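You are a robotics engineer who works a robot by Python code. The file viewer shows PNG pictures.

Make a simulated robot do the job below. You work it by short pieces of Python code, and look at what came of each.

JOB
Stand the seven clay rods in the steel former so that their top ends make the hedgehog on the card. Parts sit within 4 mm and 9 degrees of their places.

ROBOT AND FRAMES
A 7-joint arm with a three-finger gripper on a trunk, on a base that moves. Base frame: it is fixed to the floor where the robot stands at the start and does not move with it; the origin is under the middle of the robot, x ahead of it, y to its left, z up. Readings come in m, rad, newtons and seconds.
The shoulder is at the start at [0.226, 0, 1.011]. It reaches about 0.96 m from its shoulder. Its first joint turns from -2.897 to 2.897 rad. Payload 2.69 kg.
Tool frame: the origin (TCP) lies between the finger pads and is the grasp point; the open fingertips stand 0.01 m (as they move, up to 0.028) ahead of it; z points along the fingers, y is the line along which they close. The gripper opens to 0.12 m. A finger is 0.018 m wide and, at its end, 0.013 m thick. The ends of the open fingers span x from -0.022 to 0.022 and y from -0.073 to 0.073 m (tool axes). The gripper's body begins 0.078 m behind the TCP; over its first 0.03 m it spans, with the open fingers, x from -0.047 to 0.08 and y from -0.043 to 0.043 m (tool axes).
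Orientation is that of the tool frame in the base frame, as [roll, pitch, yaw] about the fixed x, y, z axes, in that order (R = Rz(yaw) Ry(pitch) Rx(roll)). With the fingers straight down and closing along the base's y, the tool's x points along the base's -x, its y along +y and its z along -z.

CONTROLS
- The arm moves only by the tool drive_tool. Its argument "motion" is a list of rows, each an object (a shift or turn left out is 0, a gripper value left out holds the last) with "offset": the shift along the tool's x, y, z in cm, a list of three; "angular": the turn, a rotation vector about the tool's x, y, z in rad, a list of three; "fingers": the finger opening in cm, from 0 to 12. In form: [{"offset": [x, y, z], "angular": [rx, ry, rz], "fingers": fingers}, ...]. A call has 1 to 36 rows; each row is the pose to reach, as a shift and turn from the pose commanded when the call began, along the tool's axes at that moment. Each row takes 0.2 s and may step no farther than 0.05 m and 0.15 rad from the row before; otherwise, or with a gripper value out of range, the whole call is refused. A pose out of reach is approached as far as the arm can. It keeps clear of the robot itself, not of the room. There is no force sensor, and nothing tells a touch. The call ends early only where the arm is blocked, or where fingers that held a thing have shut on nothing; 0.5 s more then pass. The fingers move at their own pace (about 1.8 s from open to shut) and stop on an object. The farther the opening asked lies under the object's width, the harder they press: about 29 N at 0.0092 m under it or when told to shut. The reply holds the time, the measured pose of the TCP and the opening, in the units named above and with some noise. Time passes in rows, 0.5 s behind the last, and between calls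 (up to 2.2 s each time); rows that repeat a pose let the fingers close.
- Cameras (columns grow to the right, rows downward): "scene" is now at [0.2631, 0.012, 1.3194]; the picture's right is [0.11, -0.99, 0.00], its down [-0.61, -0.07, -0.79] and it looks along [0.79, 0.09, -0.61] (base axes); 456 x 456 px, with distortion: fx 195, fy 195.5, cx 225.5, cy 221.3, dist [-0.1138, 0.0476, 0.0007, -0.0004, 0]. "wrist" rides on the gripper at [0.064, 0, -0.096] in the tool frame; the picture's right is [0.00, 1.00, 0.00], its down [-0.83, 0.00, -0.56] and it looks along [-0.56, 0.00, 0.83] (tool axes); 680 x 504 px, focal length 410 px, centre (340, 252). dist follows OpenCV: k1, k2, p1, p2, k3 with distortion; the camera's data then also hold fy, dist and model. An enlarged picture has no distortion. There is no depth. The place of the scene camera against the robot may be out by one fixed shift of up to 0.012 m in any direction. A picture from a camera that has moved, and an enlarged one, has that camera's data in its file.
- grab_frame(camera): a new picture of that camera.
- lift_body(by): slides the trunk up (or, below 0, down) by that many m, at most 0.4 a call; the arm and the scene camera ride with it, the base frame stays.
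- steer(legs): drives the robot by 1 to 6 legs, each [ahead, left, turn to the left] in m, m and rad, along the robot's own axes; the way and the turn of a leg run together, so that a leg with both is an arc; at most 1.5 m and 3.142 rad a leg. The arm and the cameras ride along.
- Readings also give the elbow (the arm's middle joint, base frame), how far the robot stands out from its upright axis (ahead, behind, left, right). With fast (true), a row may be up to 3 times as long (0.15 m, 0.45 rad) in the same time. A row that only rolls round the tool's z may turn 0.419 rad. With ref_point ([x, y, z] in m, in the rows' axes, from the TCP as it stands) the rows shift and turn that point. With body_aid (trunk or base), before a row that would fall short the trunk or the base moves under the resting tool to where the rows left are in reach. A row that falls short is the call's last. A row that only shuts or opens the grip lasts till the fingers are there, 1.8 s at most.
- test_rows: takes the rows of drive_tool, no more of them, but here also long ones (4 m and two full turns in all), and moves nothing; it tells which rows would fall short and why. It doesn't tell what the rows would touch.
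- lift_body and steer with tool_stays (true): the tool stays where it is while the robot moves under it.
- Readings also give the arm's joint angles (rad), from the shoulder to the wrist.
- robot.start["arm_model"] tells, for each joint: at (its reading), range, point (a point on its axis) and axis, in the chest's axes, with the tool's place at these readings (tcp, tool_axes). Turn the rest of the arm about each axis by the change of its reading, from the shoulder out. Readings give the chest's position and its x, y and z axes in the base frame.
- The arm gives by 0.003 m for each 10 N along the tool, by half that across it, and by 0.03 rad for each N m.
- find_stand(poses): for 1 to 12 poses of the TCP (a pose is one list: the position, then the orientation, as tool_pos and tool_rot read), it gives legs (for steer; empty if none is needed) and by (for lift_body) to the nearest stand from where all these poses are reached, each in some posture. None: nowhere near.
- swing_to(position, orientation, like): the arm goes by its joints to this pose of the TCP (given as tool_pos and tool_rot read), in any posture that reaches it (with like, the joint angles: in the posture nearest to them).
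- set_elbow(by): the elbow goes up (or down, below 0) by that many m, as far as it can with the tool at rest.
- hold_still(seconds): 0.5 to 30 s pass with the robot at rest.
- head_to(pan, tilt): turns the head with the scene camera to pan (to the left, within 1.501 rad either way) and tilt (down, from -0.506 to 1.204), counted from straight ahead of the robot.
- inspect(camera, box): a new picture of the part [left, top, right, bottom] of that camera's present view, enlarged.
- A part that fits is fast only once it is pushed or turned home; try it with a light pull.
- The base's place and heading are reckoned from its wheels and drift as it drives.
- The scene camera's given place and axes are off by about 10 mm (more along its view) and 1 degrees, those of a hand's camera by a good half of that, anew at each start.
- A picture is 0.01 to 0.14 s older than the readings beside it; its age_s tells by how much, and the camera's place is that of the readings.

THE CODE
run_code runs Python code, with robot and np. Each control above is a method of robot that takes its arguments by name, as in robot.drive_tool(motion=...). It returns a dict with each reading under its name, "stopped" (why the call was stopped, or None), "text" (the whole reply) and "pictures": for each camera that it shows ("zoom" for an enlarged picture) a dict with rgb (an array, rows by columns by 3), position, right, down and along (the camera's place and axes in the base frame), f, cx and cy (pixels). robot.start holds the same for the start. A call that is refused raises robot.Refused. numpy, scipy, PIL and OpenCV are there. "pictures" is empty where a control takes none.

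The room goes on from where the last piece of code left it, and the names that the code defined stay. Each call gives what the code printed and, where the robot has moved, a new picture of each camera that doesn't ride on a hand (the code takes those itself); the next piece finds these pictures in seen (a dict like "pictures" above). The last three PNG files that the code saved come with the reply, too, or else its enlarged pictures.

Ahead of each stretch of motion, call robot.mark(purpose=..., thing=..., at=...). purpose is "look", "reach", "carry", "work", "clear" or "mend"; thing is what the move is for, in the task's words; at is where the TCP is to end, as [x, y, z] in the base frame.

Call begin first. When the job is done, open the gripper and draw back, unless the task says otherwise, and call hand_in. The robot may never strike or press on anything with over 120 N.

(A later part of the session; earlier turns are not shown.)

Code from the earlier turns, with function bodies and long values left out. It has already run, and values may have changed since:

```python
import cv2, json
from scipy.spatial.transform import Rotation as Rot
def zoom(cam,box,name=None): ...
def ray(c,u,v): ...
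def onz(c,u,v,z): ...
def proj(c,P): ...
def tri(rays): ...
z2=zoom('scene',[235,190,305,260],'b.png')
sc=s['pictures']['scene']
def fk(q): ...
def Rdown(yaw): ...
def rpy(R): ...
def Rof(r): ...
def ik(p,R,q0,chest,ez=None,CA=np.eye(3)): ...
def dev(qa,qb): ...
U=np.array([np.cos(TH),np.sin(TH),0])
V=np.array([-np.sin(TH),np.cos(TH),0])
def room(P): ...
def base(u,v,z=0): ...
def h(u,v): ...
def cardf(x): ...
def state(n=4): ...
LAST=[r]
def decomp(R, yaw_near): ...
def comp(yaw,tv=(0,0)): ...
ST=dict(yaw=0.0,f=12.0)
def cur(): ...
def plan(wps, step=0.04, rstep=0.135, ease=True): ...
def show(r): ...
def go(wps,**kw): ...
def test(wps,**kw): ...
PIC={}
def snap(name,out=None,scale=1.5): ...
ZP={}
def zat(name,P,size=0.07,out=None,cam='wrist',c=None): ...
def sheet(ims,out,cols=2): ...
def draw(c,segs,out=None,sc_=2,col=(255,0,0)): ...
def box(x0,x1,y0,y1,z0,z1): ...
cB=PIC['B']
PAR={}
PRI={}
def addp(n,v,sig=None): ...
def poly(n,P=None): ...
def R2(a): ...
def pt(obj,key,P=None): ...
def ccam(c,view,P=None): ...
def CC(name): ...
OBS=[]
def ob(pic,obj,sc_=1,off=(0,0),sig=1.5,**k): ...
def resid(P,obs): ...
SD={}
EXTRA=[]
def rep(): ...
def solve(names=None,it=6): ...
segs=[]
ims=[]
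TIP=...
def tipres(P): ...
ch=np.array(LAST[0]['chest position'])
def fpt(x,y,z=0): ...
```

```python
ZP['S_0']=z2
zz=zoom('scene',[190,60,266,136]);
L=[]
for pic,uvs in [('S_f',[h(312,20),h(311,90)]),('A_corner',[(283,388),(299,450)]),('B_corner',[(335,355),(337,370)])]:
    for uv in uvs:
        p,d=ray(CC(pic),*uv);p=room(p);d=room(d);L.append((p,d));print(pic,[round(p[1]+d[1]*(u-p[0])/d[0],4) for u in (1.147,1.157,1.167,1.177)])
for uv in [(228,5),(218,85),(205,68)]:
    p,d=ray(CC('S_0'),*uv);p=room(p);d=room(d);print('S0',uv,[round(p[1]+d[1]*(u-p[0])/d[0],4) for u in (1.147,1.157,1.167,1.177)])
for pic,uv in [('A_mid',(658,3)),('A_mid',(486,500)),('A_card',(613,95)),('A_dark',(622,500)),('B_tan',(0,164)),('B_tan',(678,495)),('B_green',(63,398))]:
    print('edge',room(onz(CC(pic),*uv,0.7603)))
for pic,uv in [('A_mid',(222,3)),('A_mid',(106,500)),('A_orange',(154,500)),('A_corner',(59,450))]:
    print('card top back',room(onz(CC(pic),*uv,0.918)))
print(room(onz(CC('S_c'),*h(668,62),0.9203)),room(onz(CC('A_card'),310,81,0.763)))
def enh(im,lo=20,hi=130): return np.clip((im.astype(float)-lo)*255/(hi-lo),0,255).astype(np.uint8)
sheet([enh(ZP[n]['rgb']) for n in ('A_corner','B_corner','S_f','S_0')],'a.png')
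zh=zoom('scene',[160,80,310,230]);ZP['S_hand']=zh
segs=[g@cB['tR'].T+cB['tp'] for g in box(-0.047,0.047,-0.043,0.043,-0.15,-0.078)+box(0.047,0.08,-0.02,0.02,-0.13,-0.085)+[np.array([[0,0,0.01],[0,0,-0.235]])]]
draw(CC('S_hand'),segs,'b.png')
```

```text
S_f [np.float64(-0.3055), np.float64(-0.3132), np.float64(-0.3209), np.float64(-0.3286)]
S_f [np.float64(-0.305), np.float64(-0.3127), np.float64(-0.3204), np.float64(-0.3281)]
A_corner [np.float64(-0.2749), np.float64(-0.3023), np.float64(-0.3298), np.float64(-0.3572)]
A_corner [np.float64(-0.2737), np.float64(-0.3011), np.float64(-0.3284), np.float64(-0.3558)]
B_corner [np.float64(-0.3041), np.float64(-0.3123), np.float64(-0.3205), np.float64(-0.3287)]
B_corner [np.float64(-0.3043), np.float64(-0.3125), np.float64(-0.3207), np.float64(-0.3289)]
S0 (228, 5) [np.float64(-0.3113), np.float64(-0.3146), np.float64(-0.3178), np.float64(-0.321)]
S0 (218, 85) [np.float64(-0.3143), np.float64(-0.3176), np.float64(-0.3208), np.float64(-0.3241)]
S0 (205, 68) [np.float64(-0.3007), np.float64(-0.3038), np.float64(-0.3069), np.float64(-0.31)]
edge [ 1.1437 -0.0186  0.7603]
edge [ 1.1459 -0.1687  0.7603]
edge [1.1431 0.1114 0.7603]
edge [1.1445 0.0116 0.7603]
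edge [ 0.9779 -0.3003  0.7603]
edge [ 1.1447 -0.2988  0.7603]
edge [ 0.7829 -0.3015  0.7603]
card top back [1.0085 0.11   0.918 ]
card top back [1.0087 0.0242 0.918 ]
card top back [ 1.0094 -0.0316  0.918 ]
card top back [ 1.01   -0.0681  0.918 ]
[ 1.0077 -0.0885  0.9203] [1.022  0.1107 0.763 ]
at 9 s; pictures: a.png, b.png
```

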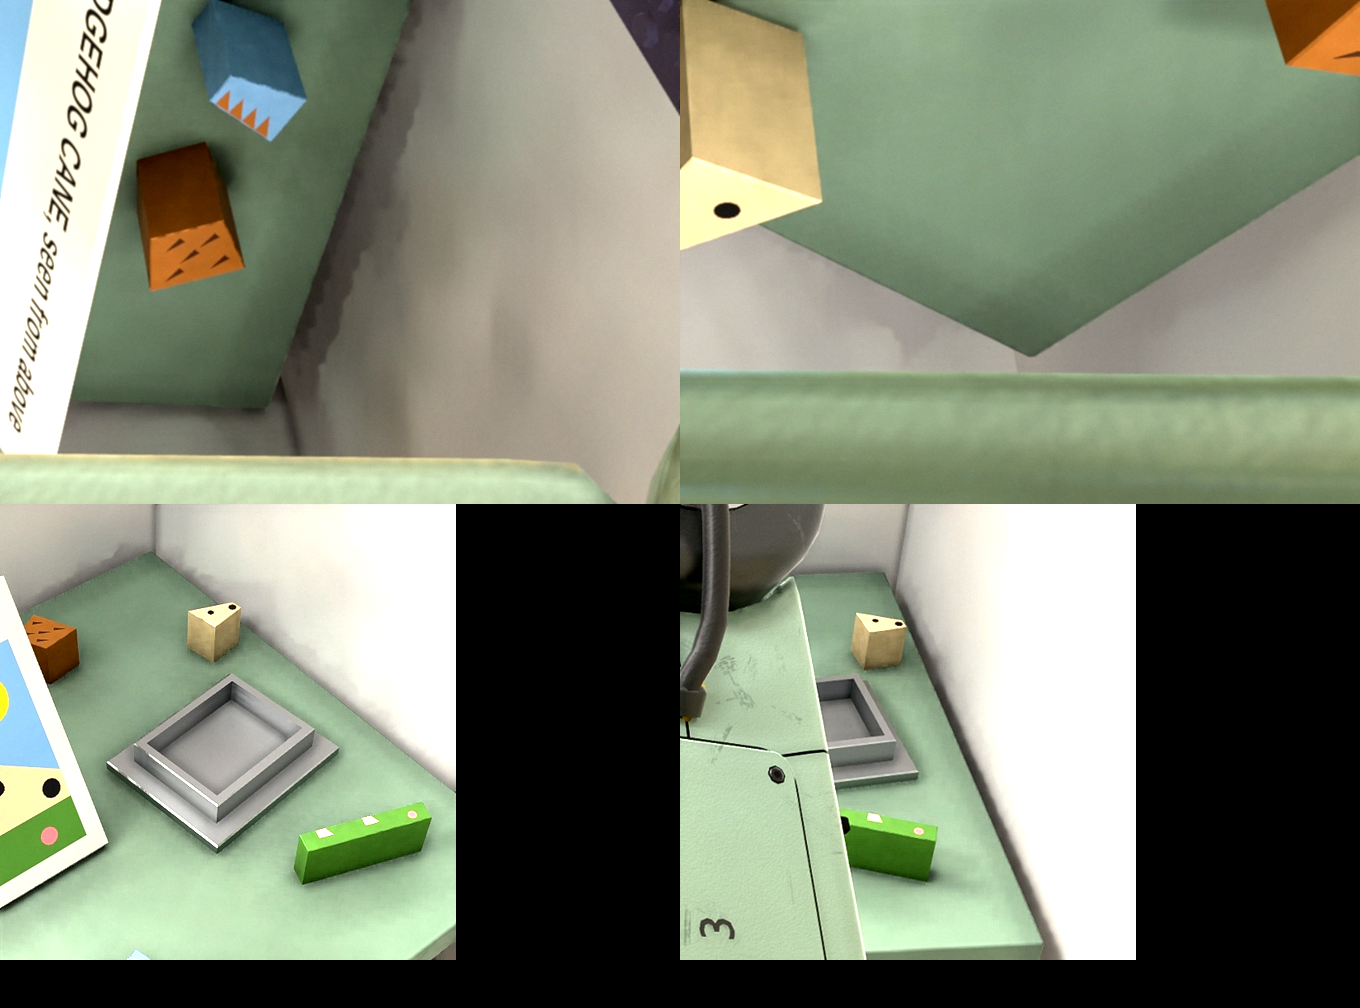

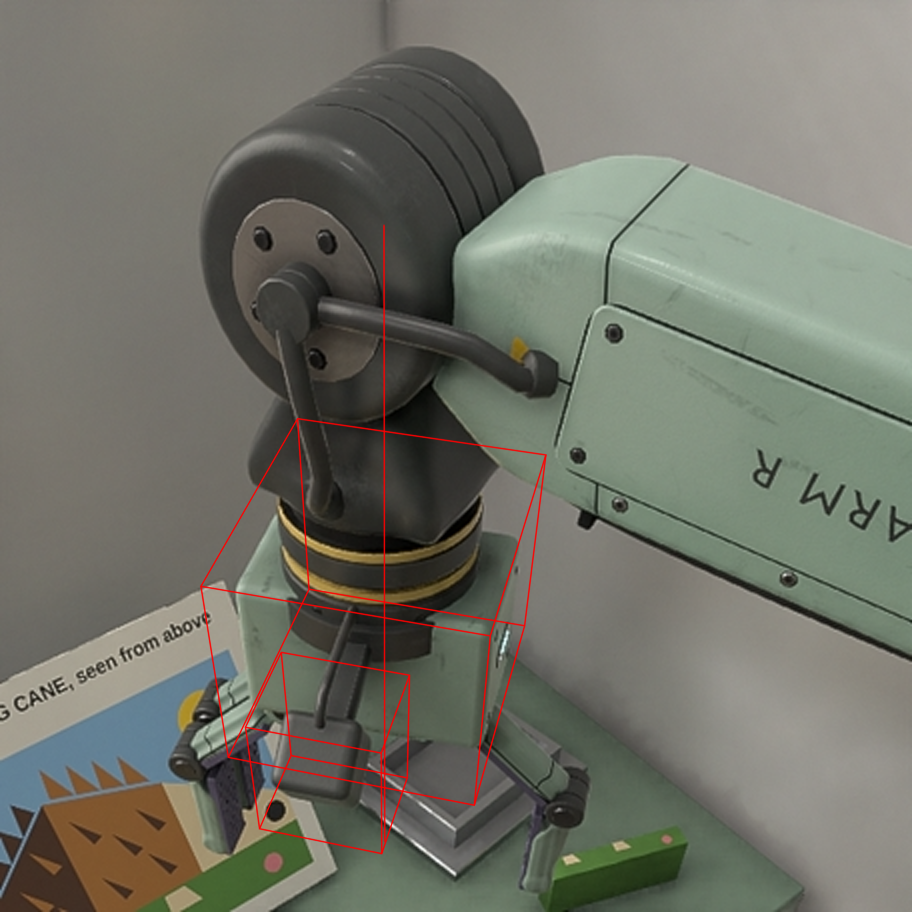

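```python
def ppt(n,x,y,z=0):
    o=PAR['po_'+n];return np.r_[o[:2]+R2(o[2])@np.array([x,y]),PAR['z'][0]+z]
cen=np.array(LAST[0]['robot x, y, heading'])
zT=0.053
poses=dict(cloud=(ppt('cloud',.012,-.008,zT),-1.164),cloudP=(fpt(-.03,.025,zT),0.287),dark=(ppt('dark',.012,.007,zT),-2.766),darkP=(fpt(-.03,-.011,zT),0.287),tan=(ppt('tan',.015,.006,zT),0.338),tanP=(fpt(.027,-.012,zT),0.287),
 sun=(ppt('sun',.015,-.012,zT),-3.42),sunP=(fpt(.027,.02,zT),-2.855),mid=(ppt('mid',.014,-.009,zT),-1.747),orange=(ppt('orange',.014,.014,zT),0.634),green=(ppt('green',.042,.0065,zT),-1.743),greenP=(fpt(0,-.025,zT),-1.284))
for turn in (0.3,0.42):
    CA=Rot.from_euler('z',turn).as_matrix();c2=np.r_[cen[:2],1.0117]+CA@np.array([0.126,0,0]);print('turn',turn)
    for n,(p,yw) in poses.items():
        q,e,el=ik(p,Rdown(-2.8),np.r_[1.5,1.7,-1.5,1.7,-1.5,1.6,0],c2,1.08,CA);q[6]=(q[6]-(yw+2.8)+np.pi)%(2*np.pi)-np.pi
        print(' ',n,q.round(2),round(e,4),room(el).round(3))
print(room(onz(ccam(sc,'S'),95/2.5,803/2.5,0.76)))
```

```text
turn 0.3
  cloud [ 2.14  1.76 -1.55  2.24 -1.41  1.47 -1.58] 0.0 [ 0.456 -0.089  1.08 ]
  cloudP [ 1.74  1.77 -1.66  1.56 -1.37  1.48  2.96] 0.0 [ 0.593 -0.107  1.08 ]
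  dark [ 1.29  1.77 -1.66  1.65 -1.38  1.47  0.26] 0.0 [ 0.745 -0.061  1.08 ]
  darkP [ 1.84  1.77 -1.64  1.65 -1.38  1.49  2.94] 0.0 [ 0.558 -0.107  1.08 ]
  tan [ 1.39  1.8  -1.95  0.86 -1.15  1.45  2.5 ] 0.0 [ 0.711 -0.078  1.08 ]
  tanP [ 1.78  1.77 -1.69  1.43 -1.35  1.48  2.78] 0.0 [ 0.579 -0.107  1.08 ]
  sun [ 1.99  1.76 -1.51  2.43 -1.41  1.47  1.01] 0.0 [ 0.505 -0.101  1.08 ]
  sunP [ 1.69  1.78 -1.71  1.35 -1.34  1.48 -0.35] 0.0 [ 0.61  -0.105  1.08 ]
  mid [ 1.35  1.78 -1.74  1.33 -1.33  1.46 -1.14] 0.0 [ 0.726 -0.071  1.08 ]
  orange [ 1.34  1.79 -1.81  1.1  -1.27  1.46  2.53] 0.0 [ 0.731 -0.069  1.08 ]
  green [ 2.09  1.77 -1.64  1.74 -1.39  1.47 -1.47] 0.0 [ 0.47  -0.093  1.08 ]
  greenP [ 1.85  1.77 -1.66  1.57 -1.37  1.48 -1.86] 0.0 [ 0.555 -0.107  1.08 ]
turn 0.42
  cloud [ 2.25  1.76 -1.57  2.16 -1.41  1.47 -1.65] 0.0 [ 0.453 -0.063  1.08 ]
  cloudP [ 1.83  1.77 -1.68  1.46 -1.36  1.48  2.88] 0.0 [ 0.599 -0.079  1.08 ]
  dark [ 1.42  1.77 -1.67  1.59 -1.37  1.47  0.19] 0.0 [ 0.736 -0.037  1.08 ]
  darkP [ 1.93  1.77 -1.66  1.54 -1.37  1.48  2.87] 0.0 [ 0.564 -0.081  1.08 ]
  tan [ 1.37  1.82 -2.24  0.62 -0.87  1.42  2.33] 0.0 [ 0.745 -0.032  1.08 ]
  tanP [ 1.86  1.78 -1.72  1.31 -1.33  1.48  2.7 ] 0.0 [ 0.589 -0.08   1.08 ]
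  sun [ 2.13  1.76 -1.53  2.37 -1.41  1.47  0.93] 0.0 [ 0.492 -0.073  1.08 ]
  sunP [ 1.77  1.78 -1.75  1.22 -1.31  1.48 -0.44] 0.0 [ 0.621 -0.076  1.08 ]
  mid [ 1.45  1.78 -1.77  1.23 -1.31  1.46 -1.23] 0.0 [ 0.728 -0.041  1.08 ]
  orange [ 1.4   1.79 -1.88  0.96 -1.21  1.45  2.43] 0.0 [ 0.741 -0.034  1.08 ]
  green [ 2.17  1.77 -1.67  1.63 -1.38  1.47 -1.54] 0.0 [ 0.478 -0.07   1.08 ]
  greenP [ 1.93  1.77 -1.68  1.46 -1.36  1.48 -1.93] 0.0 [ 0.563 -0.081  1.08 ]
[0.5328 0.4969 0.76  ]
at 9 s; pictures: none, as the robot has not moved
```

```python
def longtest(seq):
    p0,y0,tv0,R0=cur();rows=[];pp,yy,tt=p0,y0,tv0
    for it in seq:
        p,y=it[:2];tv=np.array(it[2]) if len(it)>2 else np.zeros(2)
        n=int(abs(y-yy)//1.2)+1
        for k in range(1,n+1):
            a=k/n;rows.append(dict(offset=(R0.T@(pp+(p-pp)*a-p0)*100).tolist(),angular=Rot.from_matrix(R0.T@comp(yy+(y-yy)*a,tt+(tv-tt)*a)).as_rotvec().tolist()))
        pp,yy,tt=p,y,tv
    try: print(len(rows),robot.test_rows(motion=rows)['text'])
    except robot.Refused as e: print('refused',e)
def equiv(p,y,turn=0.33,sh=0.025*U):
    c=np.r_[cen[:2],0];return Rot.from_euler('z',-turn).apply(p-c-sh)+c,y-turn
up=np.array([0,0,1.])
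for a,ya,b,yb in [('cloud',-1.164,'cloudP',-5.996),('sun',-3.42,'sunP',-2.855),('green',-1.743,'greenP',-1.284),('tan',-5.945,'tanP',-5.996),('dark',-2.766,'darkP',-5.996)]:
    sq=[(poses[a][0]+.06*up,ya),(poses[a][0],ya),(poses[a][0]+.06*up,ya),(poses[b][0]+.06*up,yb),(poses[b][0],yb)]
    print(a,'now:',end=' ');longtest(sq);print(a,'turned:',end=' ');longtest([equiv(*x) for x in sq])
```

```text
cloud now: 9 would fall short: row 6, 7, 8, 9 (row 6: joint 6, 7 at its end (1 is at the shoulder); short by 0.013 m and 1.868 rad; another posture of the arm reaches the last pose; with body_aid the robot looks for a place from which the rows are in reach)
cloud turned: 9 would fall short: row 1, 2, 3, 4, 6, 7, 8, 9 (row 1: the arm would meet the robot's body; short by 0.019 m and 0.07 rad; another posture of the arm reaches the last pose; with body_aid the robot looks for a place from which the rows are in reach)
sun now: 7 every row is in reach
sun turned: 7 every row is in reach
green now: 5 every row is in reach
green turned: 6 would fall short: row 2, 3, 4 (row 2: the arm would meet the robot's body; short by 0.04 m and 0.157 rad; another posture of the arm reaches the last pose; with body_aid the robot looks for a place from which the rows are in reach)
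tan now: 9 would fall short: row 4, 5, 6, 7, 8, 9 (row 4: joint 7 at its end (1 is at the shoulder); short by 0.016 m and 1.344 rad; another posture of the arm reaches the last pose; with body_aid the robot looks for a place from which the rows are in reach)
tan turned: 9 would fall short: row 3, 4, 5, 6, 7, 8, 9 (row 3: joint 6, 7 at its end (1 is at the shoulder); short by 0.038 m and 2.321 rad; another posture of the arm reaches the last pose; with body_aid the robot looks for a place from which the rows are in reach)
dark now: 8 would fall short: row 6, 7, 8 (row 6: joint 7 at its end (1 is at the shoulder); short by 0.017 m and 0.942 rad; another posture of the arm reaches the last pose; with body_aid the robot looks for a place from which the rows are in reach)
dark turned: 8 would fall short: row 5, 6, 7, 8 (row 5: joint 7 at its end (1 is at the shoulder); short by 0.037 m and 1.99 rad; another posture of the arm reaches the last pose; with body_aid the robot looks for a place from which the rows are in reach)
at 9 s; pictures: scene
```

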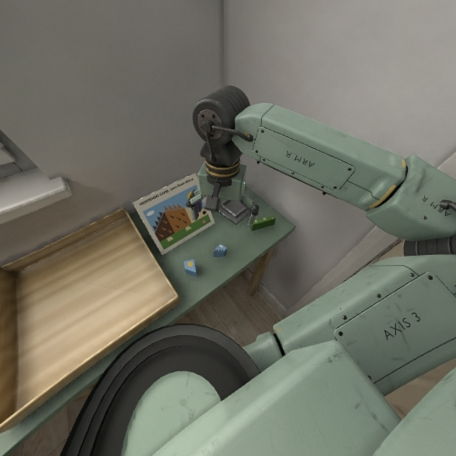

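```python
def unwrap(rows):
    prev=np.zeros(3)
    for row in rows:
        v=np.array(row['angular']);a=np.linalg.norm(v)
        if a>1e-6:
            v=min([v/a*(a+2*np.pi*k) for k in (-1,0,1)],key=lambda x:np.linalg.norm(x-prev))
        row['angular']=v.tolist();prev=v
    return rows
_plan=plan
def plan(wps,**kw):
    rows,Y=_plan(wps,**kw);return unwrap(rows),Y
def longtest(seq):
    p0,y0,tv0,R0=cur();rows=[];pp,yy,tt=p0,y0,tv0
    for it in seq:
        p,y=it[:2];tv=np.array(it[2]) if len(it)>2 else np.zeros(2)
        n=int(abs(y-yy)//0.5)+1
        for k in range(1,n+1):
            a=k/n;rows.append(dict(offset=(R0.T@(pp+(p-pp)*a-p0)*100).tolist(),angular=Rot.from_matrix(R0.T@comp(yy+(y-yy)*a,tt+(tv-tt)*a)).as_rotvec().tolist()))
        pp,yy,tt=p,y,tv
    try: print(len(rows),robot.test_rows(motion=unwrap(rows))['text'][:170])
    except robot.Refused as e: print('refused',e)
for a,ya,b,yb in [('cloud',-1.164,'cloudP',-5.996),('sun',-3.42,'sunP',-2.855),('green',-1.743,'greenP',-1.284),('tan',-5.945,'tanP',-5.996),('dark',-2.766,'darkP',-5.996),('orange',-5.649,'sunP',-2.855)]:
    sq=[(poses[a][0]+.06*up,ya),(poses[a][0],ya),(poses[a][0]+.06*up,ya),(poses[b][0]+.06*up,yb),(poses[b][0],yb)]
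    print(a,'now:',end=' ');longtest(sq);print(a,'stepped:',end=' ');longtest([equiv(*x,turn=0.08,sh=0.022*U+0.055*V) for x in sq])
```

```text
cloud now: 14 would fall short: row 13, 14 (row 13: the arm would meet the robot's body; short by 0.003 m and 0.087 rad; another posture of the arm reaches the last pose; with body_aid
cloud stepped: 14 every row is in reach
sun now: 11 every row is in reach
sun stepped: 11 every row is in reach
green now: 6 every row is in reach
green stepped: 7 every row is in reach
tan now: 15 every row is in reach
tan stepped: 15 every row is in reach
dark now: 15 would fall short: row 14, 15 (row 14: the arm would meet the robot's body; short by 0.008 m and 0.087 rad; another posture of the arm reaches the last pose; with body_aid
dark stepped: 15 every row is in reach
orange now: 19 every row is in reach
orange stepped: 19 every row is in reach
at 9 s; pictures: scene
```

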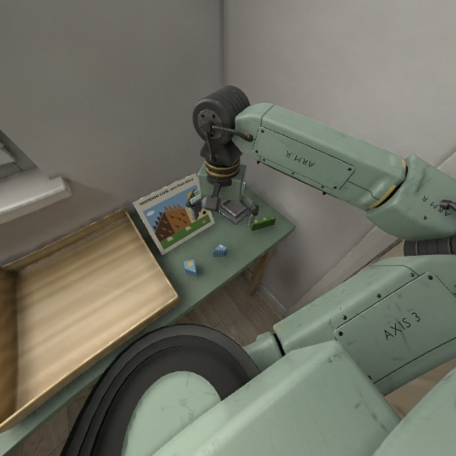

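```python
robot.mark(purpose='reach',thing='sky rod with the cloud',at=LAST[0]['tool_pos'])
r=robot.steer(legs=[[0.015,0.058,0.08]],tool_stays=True);LAST[0]=r;show(r);print(r['robot x, y, heading'])
cC=snap('C')
zat('C_cloud',ppt('cloud',.012,-.014,.02),0.06,c=cC);zat('C_former',fpt(0,0,0.008),0.17,c=cC);zat('C_green',ppt('green',.042,.006,.02),0.10,c=cC);zat('C_tan',ppt('tan',.012,.012,.02),0.08,c=cC)
def segs_of(obj):
    if obj=='former': return [np.array([pt(obj,k+c) for c in ('FL','FR','BR','BL','FL')]) for k in ('it','ot','pt')]
    return [np.array([pt(obj,k+c) for c in 'ABCDA']) for k in 'tb']+[np.array([pt(obj,'t'+c),pt(obj,'b'+c)]) for c in 'ABCD']
sheet([draw(CC('C_'+n),segs_of(n),sc_=1) for n in ('cloud','former','green','tan')],'a.png')
```

```text
t 11.2 p [0.8137 0.0852 0.93  ] room [ 0.8168 -0.0472  0.93  ] yaw -0.7456 tv [0.0023 0.0019] w 0.1201 
  q [1.941, 1.723, -1.21, 2.149, -1.237, 1.785, -2.047] elbow [ 0.4666 -0.0813  1.0787] chest [0.445, 0.336, 1.0128] stopped None
[0.3193, 0.325, 0.076]
at 11 s; pictures: scene, a.png
```

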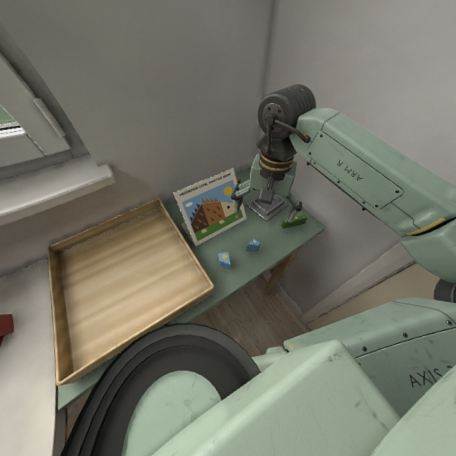

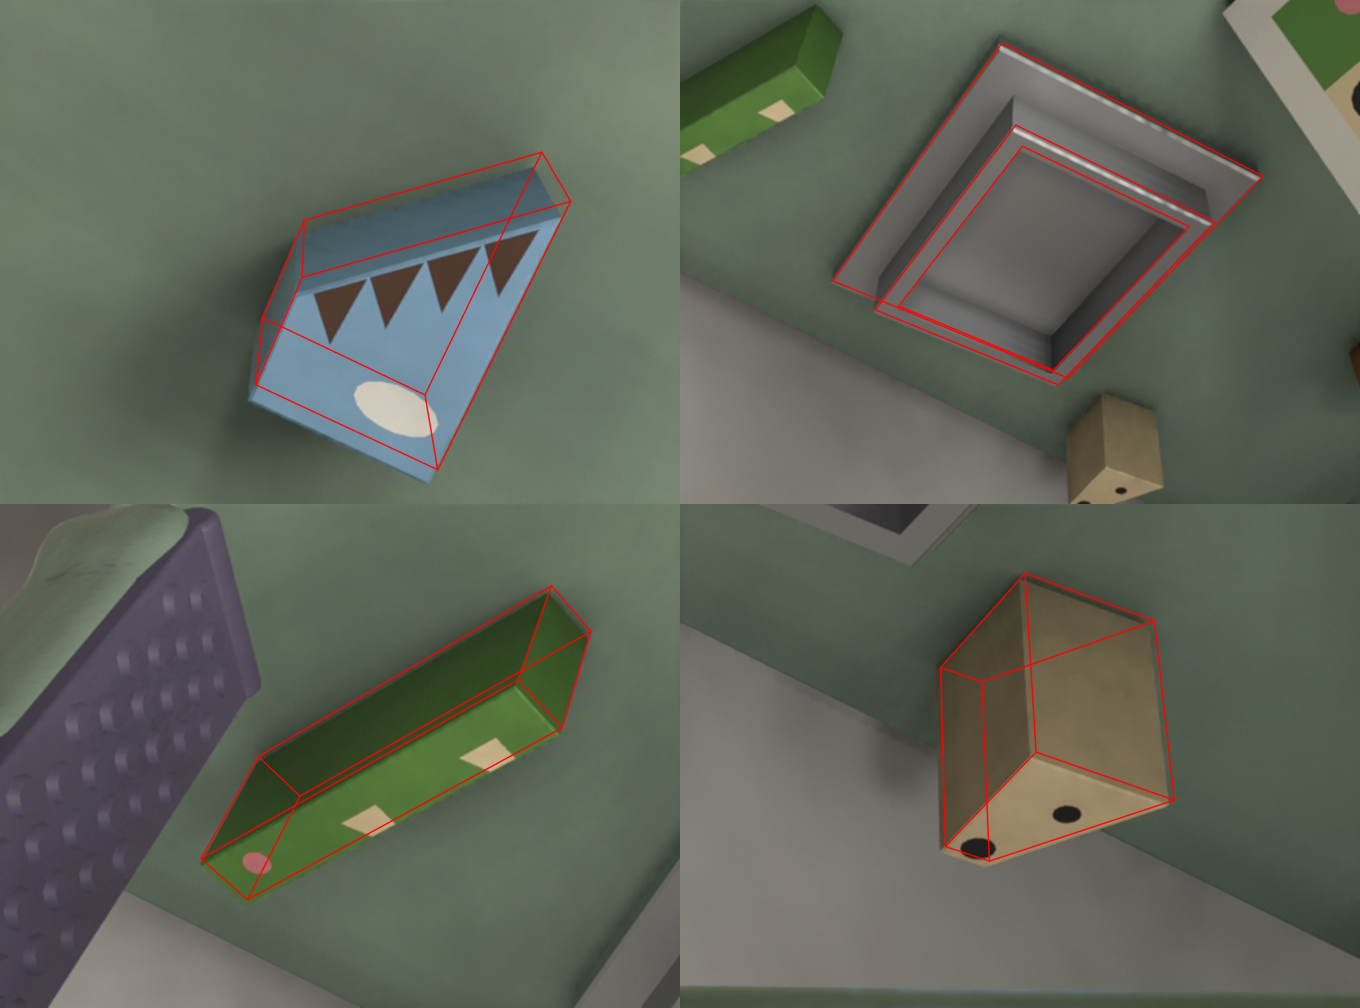

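```python
addp('drift',[0,0,0],[.005,.005,.01]);OLD={'A','B','S'}
_ccam=ccam
def ccam(c,view,P=None):
    P=P or PAR;o=_ccam(c,view,P)
    if view in OLD and 'drift' in P:
        d=P['drift'];Rz=np.eye(3);Rz[:2,:2]=R2(d[2]);c0=np.array([0.32,0.3,0])
        o['position']=Rz@(o['position']-c0)+c0+np.r_[d[:2],0]
        for k in('right','down','along'):o[k]=Rz@o[k]
    return o
ob('C_cloud','cloud',tA=(562,217),tB=(294,295),tC=(247,400),tD=(429,484),bA=(534,167),bB=(297,235))
ob('C_former','former',off=(680,0),itFL=(1019,150),itFR=(897,309),itBR=(1051,373),itBL=(1187,229),otFL=(1013,129),ptFL=(999,46),ptBL=(1261,179),ptFR=(831,283))
ob('C_green','green',off=(0,504),tA=(514,687),tD=(560,735),tB=(200,863),tC=(246,903),bA=(548,592),bD=(589,638))
ob('C_tan','tan',off=(680,504),tA=(1031,757),tB=(940,851),tC=(984,867),tD=(1170,804),bA=(1020,579),bD=(1150,625))
solve();print(PAR['drift'],PAR['v_C'],PAR['wc'],PAR['z'])
HT=PAR['z'][1]
g=ppt('cloud',PAR['sh_cloud'][0]/2,-0.011,HT+0.028+0.014);yw=PAR['po_cloud'][2]+np.pi/2;print(g,yw)
robot.mark(purpose='reach',thing='sky rod with the cloud',at=(g-0.027*up).tolist())
r=go([dict(p=g,yaw=yw,f=4.2)])
cD=snap('D','a.png');zat('D_cloud',ppt('cloud',.012,-.014,.03),0.085,c=cD)
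def fsegs(c,wd,tz=0.028):
    return [np.array([(x0,y*wd/2,tz-.02),(x0,y*wd/2,tz),(x1,y*wd/2,tz),(x1,y*wd/2,tz-.02)])@c['tR'].T+c['tp'] for x0,x1,y in [(-.009,.009,-1),(.004,.022,1),(-.022,-.004,1)]]
draw(CC('D_cloud'),segs_of('cloud')+fsegs(cD,r['gripper_width']),'b.png');
```

```text
rms 0.5247918822997332 2
[ 0.0006 -0.0024  0.0005] [ 0.      0.     -0.0001 -0.0003 -0.0005 -0.0003] [-0.0048 -0.     -0.0111  0.0007 -0.0069 -0.0076] [0.7606 0.0346]
[0.8081 0.0927 0.8372] -1.163878143594919
t 13.0 p [0.808  0.0911 0.8363] room [ 0.8121 -0.0404  0.8363] yaw -1.1616 tv [-0.0014  0.0033] w 0.042 
  q [1.984, 1.689, -1.442, 2.264, -1.398, 1.597, -1.613] elbow [ 0.4523 -0.0774  1.0607] chest [0.4451, 0.3363, 1.0126] stopped None
at 13 s; pictures: scene, a.png, b.png
```

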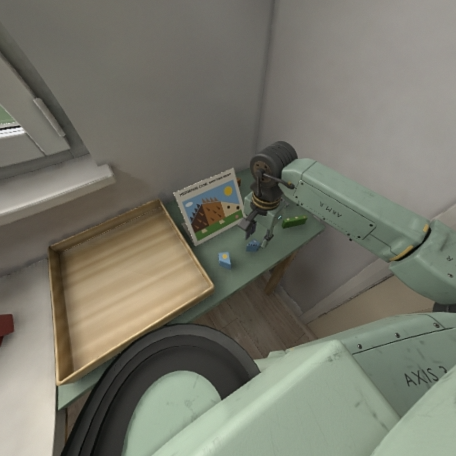

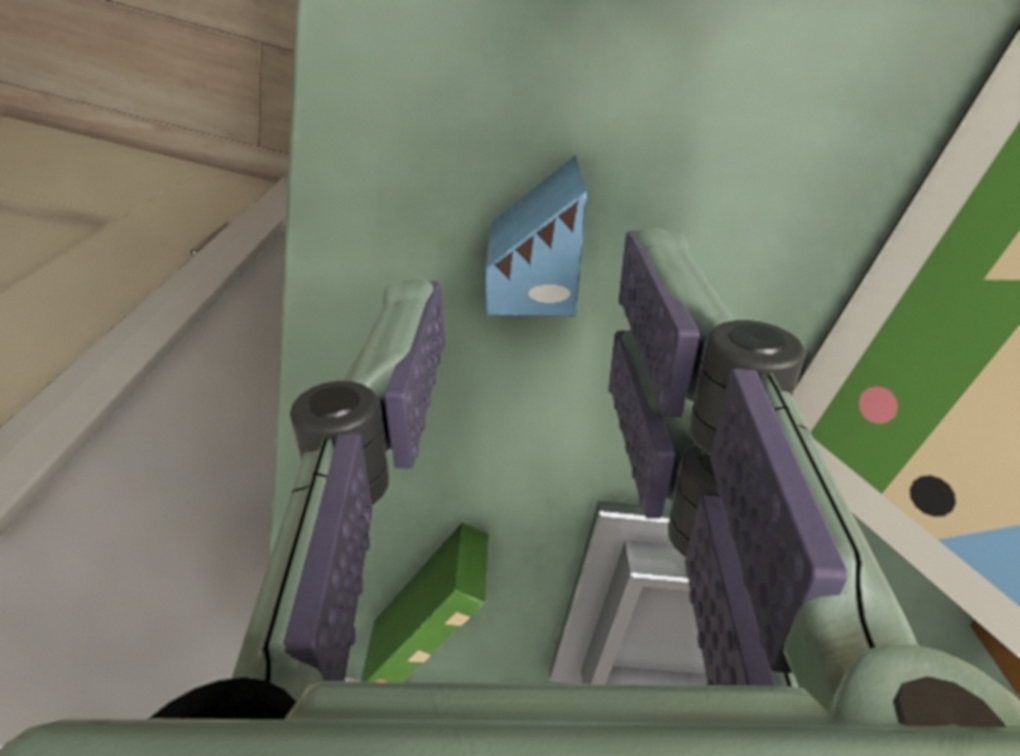

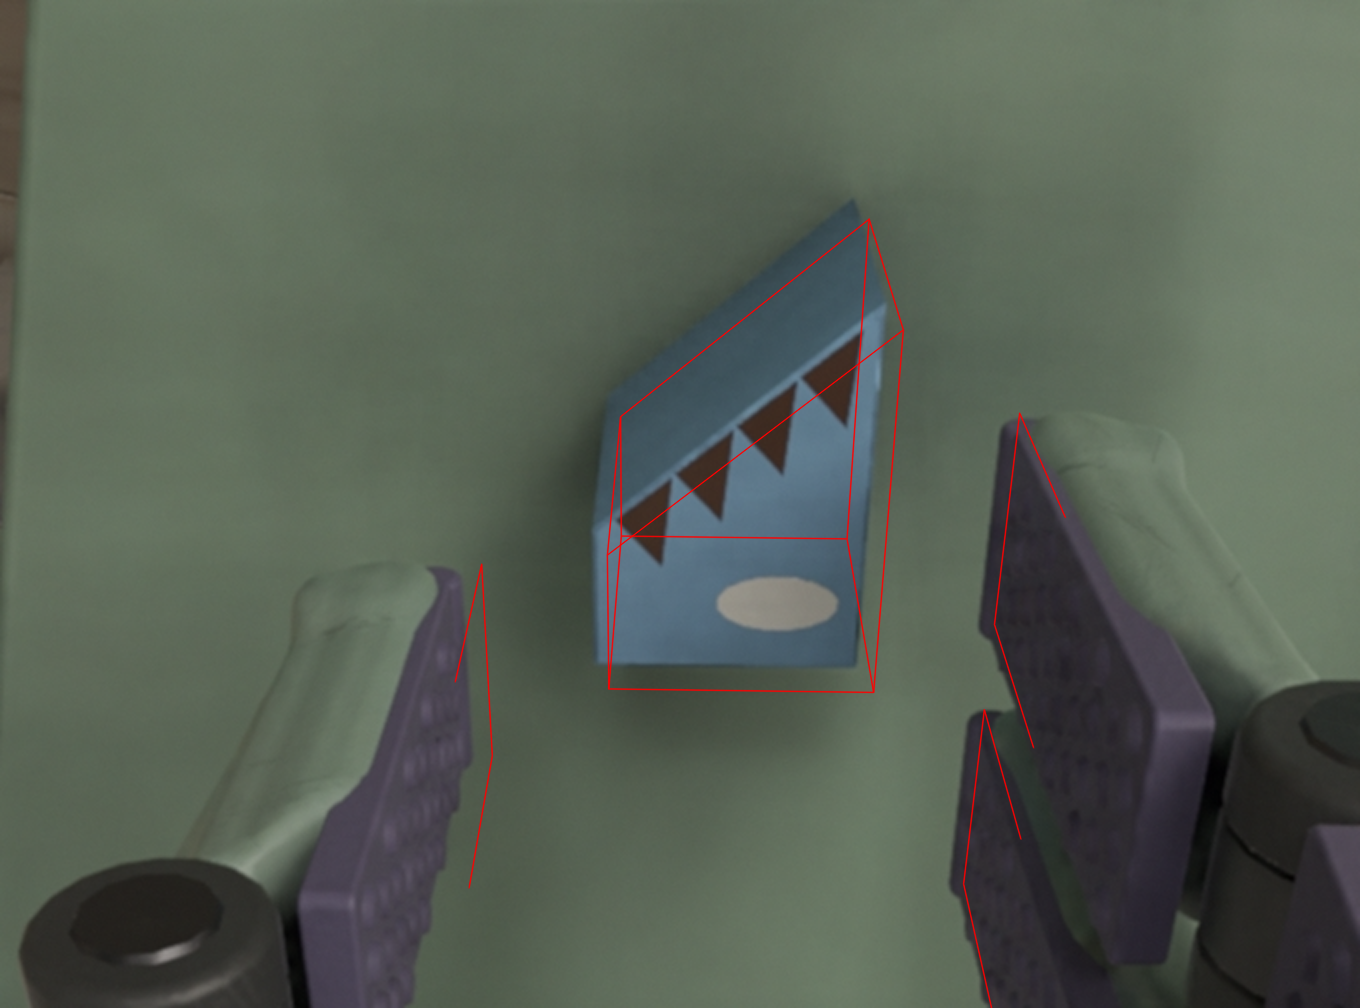

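```python
def cit(c):
    M=np.stack([c['right'],c['down'],c['along']],1);return c['tR'].T@(c['position']-c['tp']),c['tR'].T@M
for n in ('A','B','C','D'):
    t,M=cit(PIC[n]);print(n,t,M[:,0],M[:,2])
for n in ('A_sun','A_mid','B_cloud','B_tan','C_cloud','C_tan','D_cloud'): print(n,ZP[n]['position'],ZP[n]['along'],ZP[n]['f'],ZP[n]['cx'],ZP[n]['cy'],ZP[n]['age_s'])
ZP['D_former']=zoom('wrist',[230,320,470,460]);ZP['D_card']=zoom('wrist',[480,200,680,380])
sheet([draw(CC('D_former'),segs_of('former')+segs_of('green'),sc_=2)],'a.png',1)
draw(CC('D_former'),[],'b.png');
```

```text
A [ 0.0621  0.0006 -0.0962] [0.0054 1.     0.0012] [-0.5554  0.002   0.8316]
B [ 0.0647  0.0013 -0.0962] [0.0017 1.     0.0012] [-0.5558 -0.0001  0.8313]
C [ 0.0619 -0.0013 -0.0969] [0.0066 1.0001 0.0007] [-0.5563  0.0031  0.831 ]
D [ 0.0643 -0.0004 -0.0965] [0.0025 0.9999 0.0004] [-0.5558  0.0011  0.8313]
A_sun [0.8889 0.4314 1.1174] [ 0.1239 -0.5397 -0.8327] 2460.0 1138.0 324.0 0.044
A_mid [0.8889 0.4314 1.1174] [ 0.1239 -0.5397 -0.8327] 2460.0 -290.0 -324.0 0.044
B_cloud [0.7668 0.129  1.0278] [ 0.4066 -0.3741 -0.8335] 2045.9 232.7 1018.0 0.031
B_tan [0.7668 0.129  1.0278] [ 0.4066 -0.3741 -0.8335] 2460.0 130.0 -714.0 0.031
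C_cloud [0.7675 0.126  1.0271] [ 0.4092 -0.3732 -0.8327] 1949.4 294.8 1065.1 0.037
C_tan [0.7675 0.126  1.0271] [ 0.4092 -0.3732 -0.8327] 2460.0 166.0 -738.0 0.037
D_cloud [0.7824 0.1501 0.9328] [ 0.2194 -0.5107 -0.8313] 898.4 331.2 425.1 0.02
at 13 s; pictures: a.png, b.png
```

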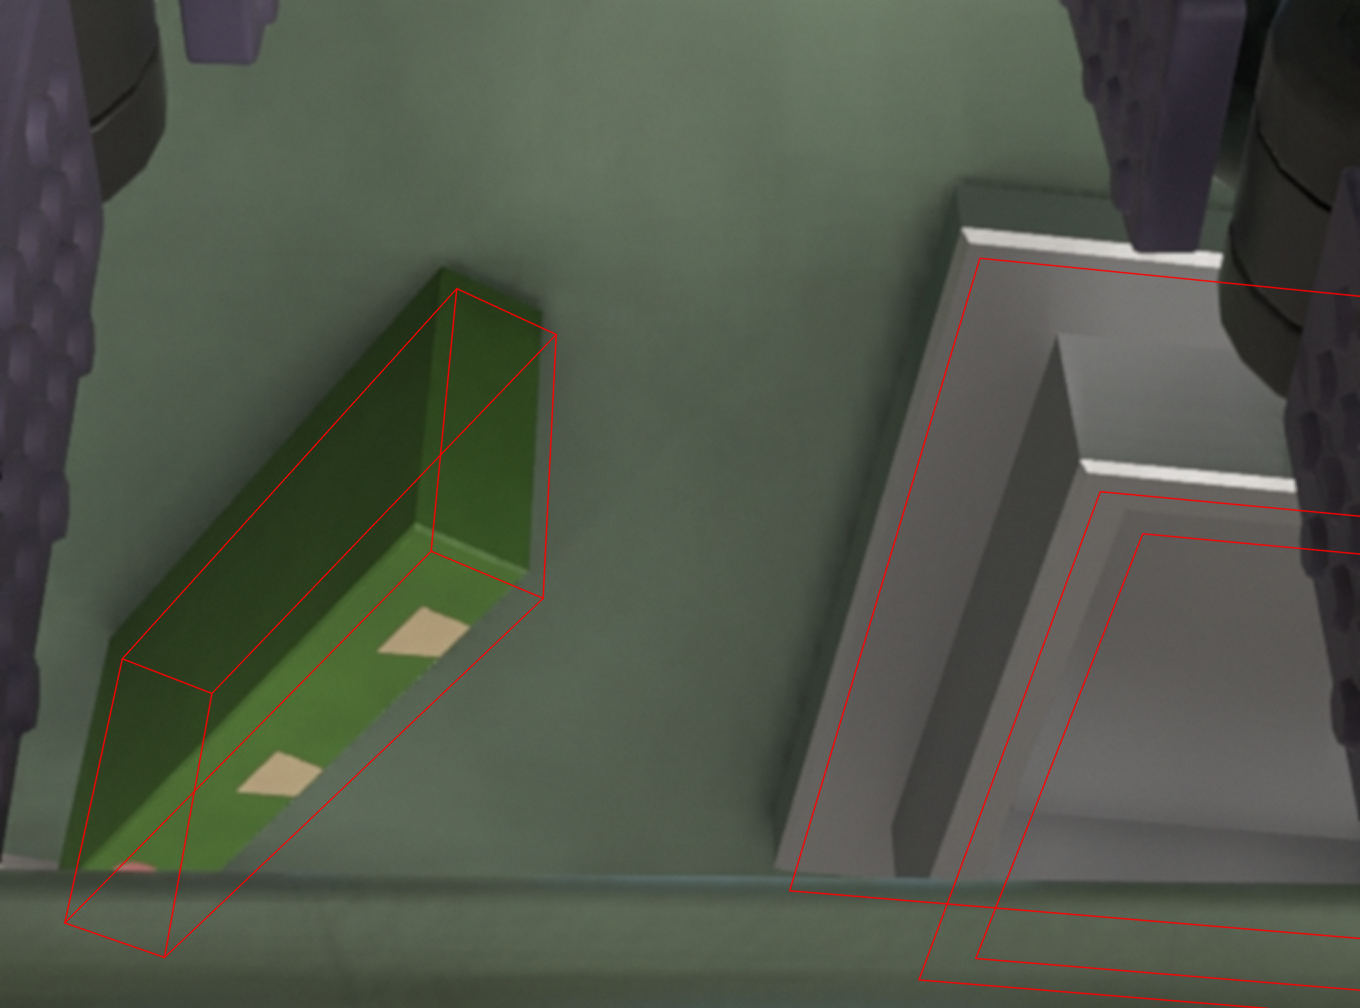

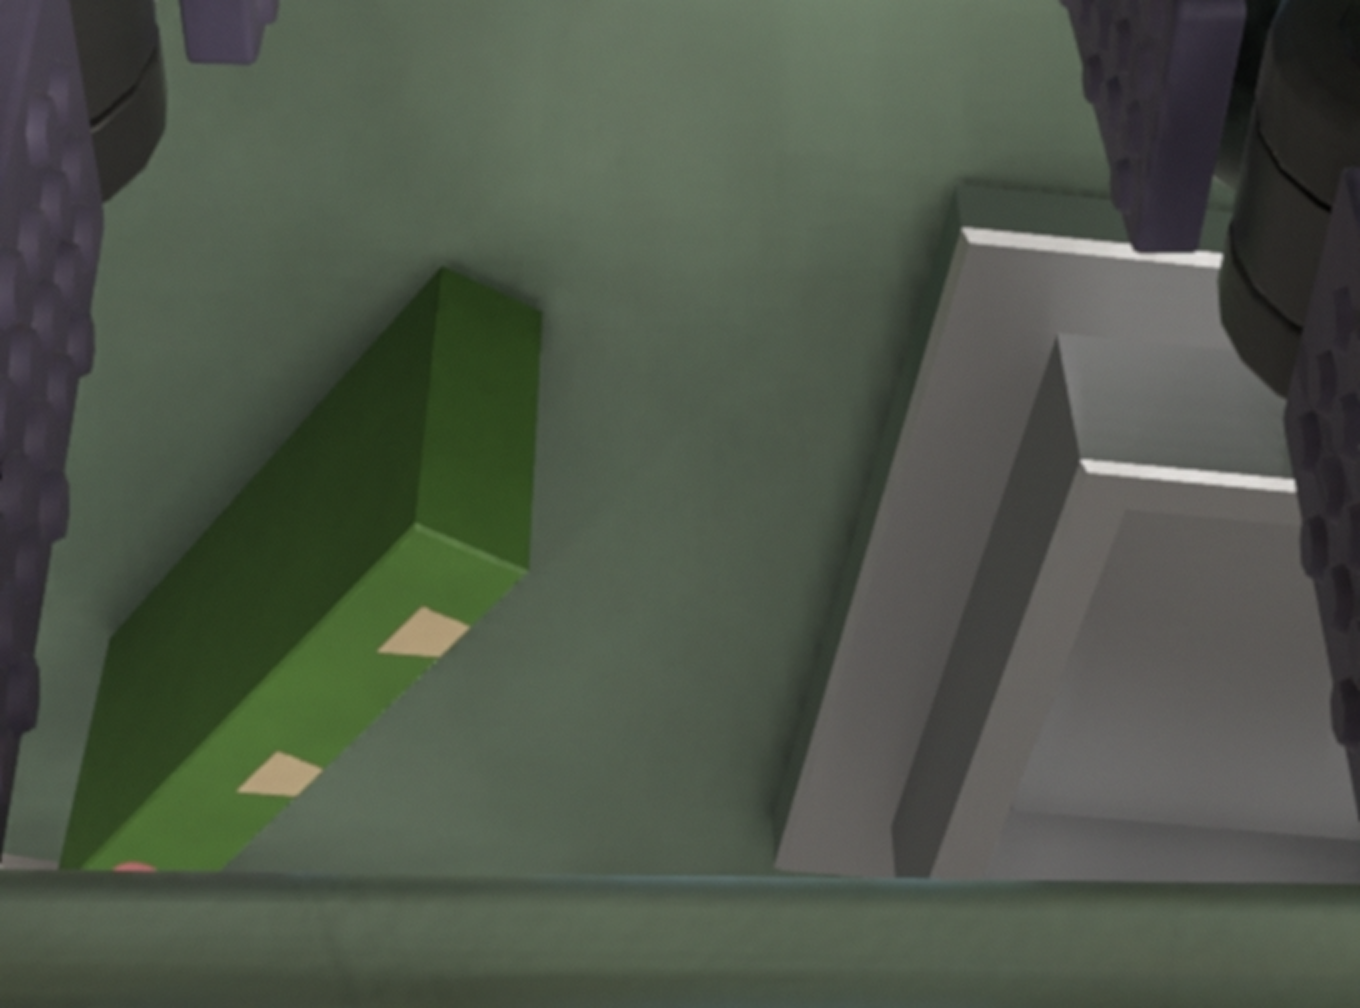

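```python
print(robot.test_rows(motion=[{}]))
print(LAST[0]['text'])
def fkw(r):
    t,Rr,_=fk(np.array(r['joint angles']));CA=np.array(r['chest axes']).T;return CA@t+r['chest position'],CA@Rr
print(fkw(LAST[0])[0],cD['position'])
for i in range(2):
    c=robot.grab_frame(camera='wrist')['pictures']['wrist'];print(c['position'],c['along'],c['age_s'])
r=robot.hold_still(seconds=0.5);print(r['text'],fkw(r)[0]);LAST[0]=r
c=snap('D2');print(c['position'],c['along'],cit(c)[0])
g_=lambda c:cv2.cvtColor(c['rgb'],cv2.COLOR_RGB2GRAY).astype(np.float32)
print(cv2.phaseCorrelate(g_(cD)[90:225,305:410],g_(c)[90:225,305:410]))
```

```text
{'stopped': None, 'text': 'every row is in reach', 'every row is in reach': '', 'pictures': {}}
t: 13.0
tool_pos: [0.808, 0.0911, 0.8363]
tool_rot: [-3.138, 0.0, 1.98]
gripper_width: 0.042
joint angles: [1.984, 1.689, -1.442, 2.264, -1.398, 1.597, -1.613]
elbow: [0.4589, -0.0034, 1.0607]
joints allow a turn about the tool's z of: [2.618, -1.396]
trunk travel left (down, up): [-0.588, 0.025]
robot x, y, heading: [0.3193, 0.3251, 0.076]
stands out: [0.517, 0.306, 0.306, 0.406]
chest position: [0.4451, 0.3363, 1.0126]
chest axes: [[0.997, 0.0771, 0.0001], [-0.0771, 0.997, 0.0], [-0.0001, 0.0, 1.0]]
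head pan, tilt: [-0.497, 0.899]
[0.8077 0.0917 0.8385] [0.7824 0.1501 0.9328]
[0.7824 0.1501 0.9328] [ 0.2194 -0.5107 -0.8313] 0.02
[0.7824 0.1501 0.9328] [ 0.2194 -0.5107 -0.8313] 0.02
t: 13.5
tool_pos: [0.8083, 0.091, 0.8363]
tool_rot: [-3.138, 0.0, 1.98]
gripper_width: 0.042
joint angles: [1.983, 1.689, -1.442, 2.264, -1.398, 1.597, -1.613]
elbow: [0.4589, -0.0034, 1.0607]
trunk travel left (down, up): [-0.588, 0.025]
robot x, y, heading: [0.3193, 0.3251, 0.076]
stands out: [0.517, 0.306, 0.306, 0.406]
chest position: [0.4452, 0.3362, 1.0126]
chest axes: [[0.997, 0.0771, 0.0], [-0.0771, 0.997, 0.0], [0.0, 0.0, 1.0]]
head pan, tilt: [-0.497, 0.899] [0.8081 0.0919 0.8384]
[0.7825 0.15   0.9329] [ 0.22   -0.5106 -0.8312] [ 0.0644 -0.0005 -0.0966]
((-0.5308404862273903, 0.16626819911543578), 1.067833647250475)
at 13 s; pictures: scene
```

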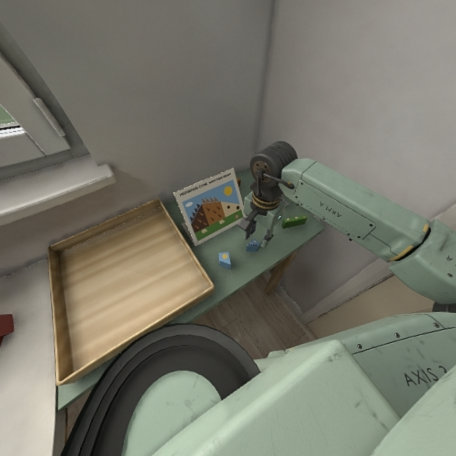

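```python
a_=np.arcsin(0.5558);MN=np.stack([[0,1,0],[-np.cos(a_),0,-np.sin(a_)],[-np.sin(a_),0,np.cos(a_)]],1);TN=np.array([0.064,0,-0.096])
def tcam(c,P=None):   # the camera in the tool frame
    d=(P or PAR)['wc'];M2=MN@Rot.from_rotvec(d[3:]).as_matrix()
    o=dict(c);o.update(position=TN+MN@d[:3],right=M2[:,0],down=M2[:,1],along=M2[:,2]);return o
def truetool(name):
    c=CC(name);t=tcam(c);M=np.stack([c['right'],c['down'],c['along']],1);Mt=np.stack([t['right'],t['down'],t['along']],1)
    R=Rot.from_matrix(M@Mt.T).as_matrix();return c['position']-R@t['position'],R
addp('tip2',[0.021,0.0277],[0.0005,0.0007])
TIP2=[('D_cloud',.009,-1,h(461,568)),('D_cloud',-.009,-1,h(473,763)),('D_cloud',.022,1,h(1001,420)),('D_cloud',.004,1,h(978,634)),('D_cloud',-.004,1,h(968,714)),('D_cloud',-.022,1,h(949,890))]
def tipres(P):
    out=[]
    for T_,k,sg_ in ((TIP,'tip',4),(TIP2,'tip2',2)):
        for pic,x,sg,uv in T_: out.append((proj(tcam(ZP[pic],P),np.array([x,sg*P[k][0],P[k][1]]))[0]-uv)/sg_)
    return np.concatenate(out)
EXTRA[:]=[tipres]
ob('D_cloud','cloud',2,sig=1,tA=(886,303),tB=(592,526),tC=(595,664),tD=(857,667),bA=(854,198),bB=(607,396))
ob('D_former','green',2,sig=1,tA=(415,523),tD=(529,572),bA=(442,266),bD=(543,312),bB=(109,638))
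ob('D_former','former',2,sig=1,itFL=(1125,510),otFL=(1080,461),ptFL=(961,229),ptFR=(774,868),obFL=(1058,335),pbFL=(958,182))
for n in ('D_former','D_card'): ZP[n]['tp']=cD['tp'];ZP[n]['tR']=cD['tR']
for v in 'ABCD': PRI['v_'+v]=(np.zeros(6),np.array([.001]*3+[.003]*3))
solve();rep();print(tipres(PAR))
for v in 'ABCD':
    p,R=truetool(v);print(v,'true-reading',p-PIC[v]['tp'],Rot.from_matrix(R@PIC[v]['tR'].T).as_rotvec())
```

```text
rms 0.562388601288258 2
wc [-0.0037 -0.0004 -0.0116  0.0017 -0.0064 -0.0074] [0.0004 0.0005 0.001  0.0019 0.0024 0.0023]
sc [-0.0021 -0.0004  0.0087 -0.008   0.0024 -0.0023] [0.0027 0.002  0.0024 0.0031 0.0043 0.0031]
z [0.7595 0.0347] [0.0015 0.0002]
sh_cloud [0.0246 0.0339 0.0135] [0.0001 0.0002 0.0001]
sh_mid [0.0279 0.0136 0.0223] [0.0003 0.0003 0.0005]
sh_sun [0.029  0.0225 0.0398] [0.0003 0.0002 0.0003]
sh_dark [0.0242 0.0145 0.035 ] [0.0003 0.0003 0.0003]
sh_orange [0.0284 0.0351 0.0261] [0.0003 0.0003 0.0003]
sh_tan [0.0295 0.0263 0.0084] [0.0003 0.0002 0.0003]
sh_green [0.0833 0.0134 0.0131] [0.0004 0.0002 0.0003]
fs [0.0841 0.0641 0.0061 0.0136 0.007  0.018 ] [0.0005 0.0003 0.0001 0.0001 0.0002 0.0002]
v_A [ 0.0002 -0.0003 -0.0003  0.0004 -0.0012  0.0003] [0.0009 0.0008 0.0009 0.0018 0.002  0.0018]
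po_sun [0.8433 0.0714] th(room) -2.0134 sd [0.0009 0.0009 0.0074]
po_cloud [ 0.8271 -0.0449] th(room) -2.8975 sd [0.0008 0.0009 0.0045]
po_dark [1.09   0.0618] th(room) 1.7844 sd [0.0014 0.0013 0.0078]
po_mid [ 1.0774 -0.0605] th(room) -0.3387 sd [0.0014 0.0013 0.0108]
po_orange [ 1.1016 -0.1577] th(room) 2.0413 sd [0.0016 0.0015 0.0073]
po_green [ 0.8187 -0.1686] th(room) -1.9055 sd [0.001  0.0011 0.004 ]
po_former [ 0.9294 -0.1964] th(room) -1.4457 sd [0.0012 0.0013 0.0036]
v_B [-0.0004 -0.0003  0.0008  0.0003  0.0005 -0.0007] [0.0009 0.0008 0.0007 0.0018 0.002  0.0019]
po_tan [ 1.01   -0.2542] th(room) -1.3923 sd [0.0016 0.0016 0.0065]
v_S [-0. -0.  0. -0.  0. -0.] [0.0004 0.0004 0.0004 0.0012 0.0012 0.0012]
pt_back [ 1.1479 -0.3006  0.7582] [0.0024 0.0021 0.0018]
pt_front [ 0.7405 -0.3023  0.759 ] [0.0014 0.0035 0.0025]
pt_cTL [1.0067 0.1104 0.9199] [0.0013 0.0015 0.0016]
pt_cBR [ 0.918  -0.0902  0.763 ] [0.0012 0.0011 0.0018]
tip [0.0596 0.0103] [0.0004 0.0007]
drift [ 0.0002 -0.0011 -0.0006] [0.0012 0.0017 0.0028]
v_C [-0.     -0.0007  0.     -0.     -0.0017 -0.    ] [0.0007 0.0007 0.0006 0.0018 0.002  0.002 ]
tip2 [0.0211 0.0277] [0.0002 0.0006]
v_D [ 0.0003  0.0011 -0.0008 -0.0003  0.0017 -0.    ] [0.0007 0.0007 0.0007 0.0019 0.002  0.0021]
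[-0.1769  0.4277 -0.2122 -0.8025 -0.4542  0.3241  0.5199  0.1225 -0.1216
  0.2318  0.494  -0.2254 -0.0085  0.8384  0.1035 -0.0542  0.0168 -0.2261
 -0.0877 -0.8729  0.0569  0.3914 -0.0215 -0.0184]
A true-reading [ 0.0014 -0.0027  0.0002] [0.0004 0.0021 0.0039]
B true-reading [ 0.0003 -0.0004 -0.0006] [-0.0007  0.0009  0.0021]
C true-reading [ 0.0003 -0.002   0.0005] [-0.002   0.001   0.0057]
D true-reading [ 0.0003 -0.0001  0.0017] [ 0.0001 -0.0011  0.0034]
at 13 s; pictures: none, as the robot has not moved
```

```python
OFF=dict(p=np.zeros(3),R=np.eye(3))
def setoff(view):
    p,R=truetool(view);OFF['p']=PIC[view]['tp']-p;OFF['R']=PIC[view]['tR']@R.T;print('reading-true',OFF['p'],Rot.from_matrix(OFF['R']).as_rotvec())
def W(p,yaw,tv=(0,0),**k):
    y,t=decomp(OFF['R']@comp(yaw,tv),yaw);return dict(p=np.array(p)+OFF['p'],yaw=y,tv=t,**k)
def grip(f):
    r=robot.drive_tool(motion=[dict(fingers=f)]);LAST[0]=r;ST['f']=f;show(r);return r
setoff('D');HT=PAR['z'][1]
g=ppt('cloud',PAR['sh_cloud'][0]/2,-0.011,HT+0.028-0.013);yw=PAR['po_cloud'][2]+np.pi/2
r=go([W(g,yw,f=3.4,step=0.015)])
r=grip(2.0)
cE=snap('E');ZP['E_h']=zoom('wrist',[240,110,470,280])
draw(ZP['E_h'],[],'a.png');
```

```text
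reading-true [-0.0003  0.0001 -0.0017] [-0.0001  0.0011 -0.0034]
t 14.5 p [0.8077 0.0968 0.807 ] room [ 0.8127 -0.0347  0.807 ] yaw -1.1706 tv [-0.003  0.007] w 0.0338 
  q [1.979, 1.658, -1.513, 2.285, -1.468, 1.562, -1.587] elbow [ 0.4581 -0.0813  1.0451] chest [0.4451, 0.3363, 1.0126] stopped None
t 15.2 p [0.8081 0.0947 0.8083] room [ 0.8128 -0.0369  0.8083] yaw -1.1696 tv [ 0.0065 -0.    ] w 0.0244 
  q [1.986, 1.655, -1.511, 2.283, -1.464, 1.559, -1.597] elbow [ 0.4497 -0.0806  1.0475] chest [0.4451, 0.3362, 1.0126] stopped None
at 15 s; pictures: scene, a.png
```

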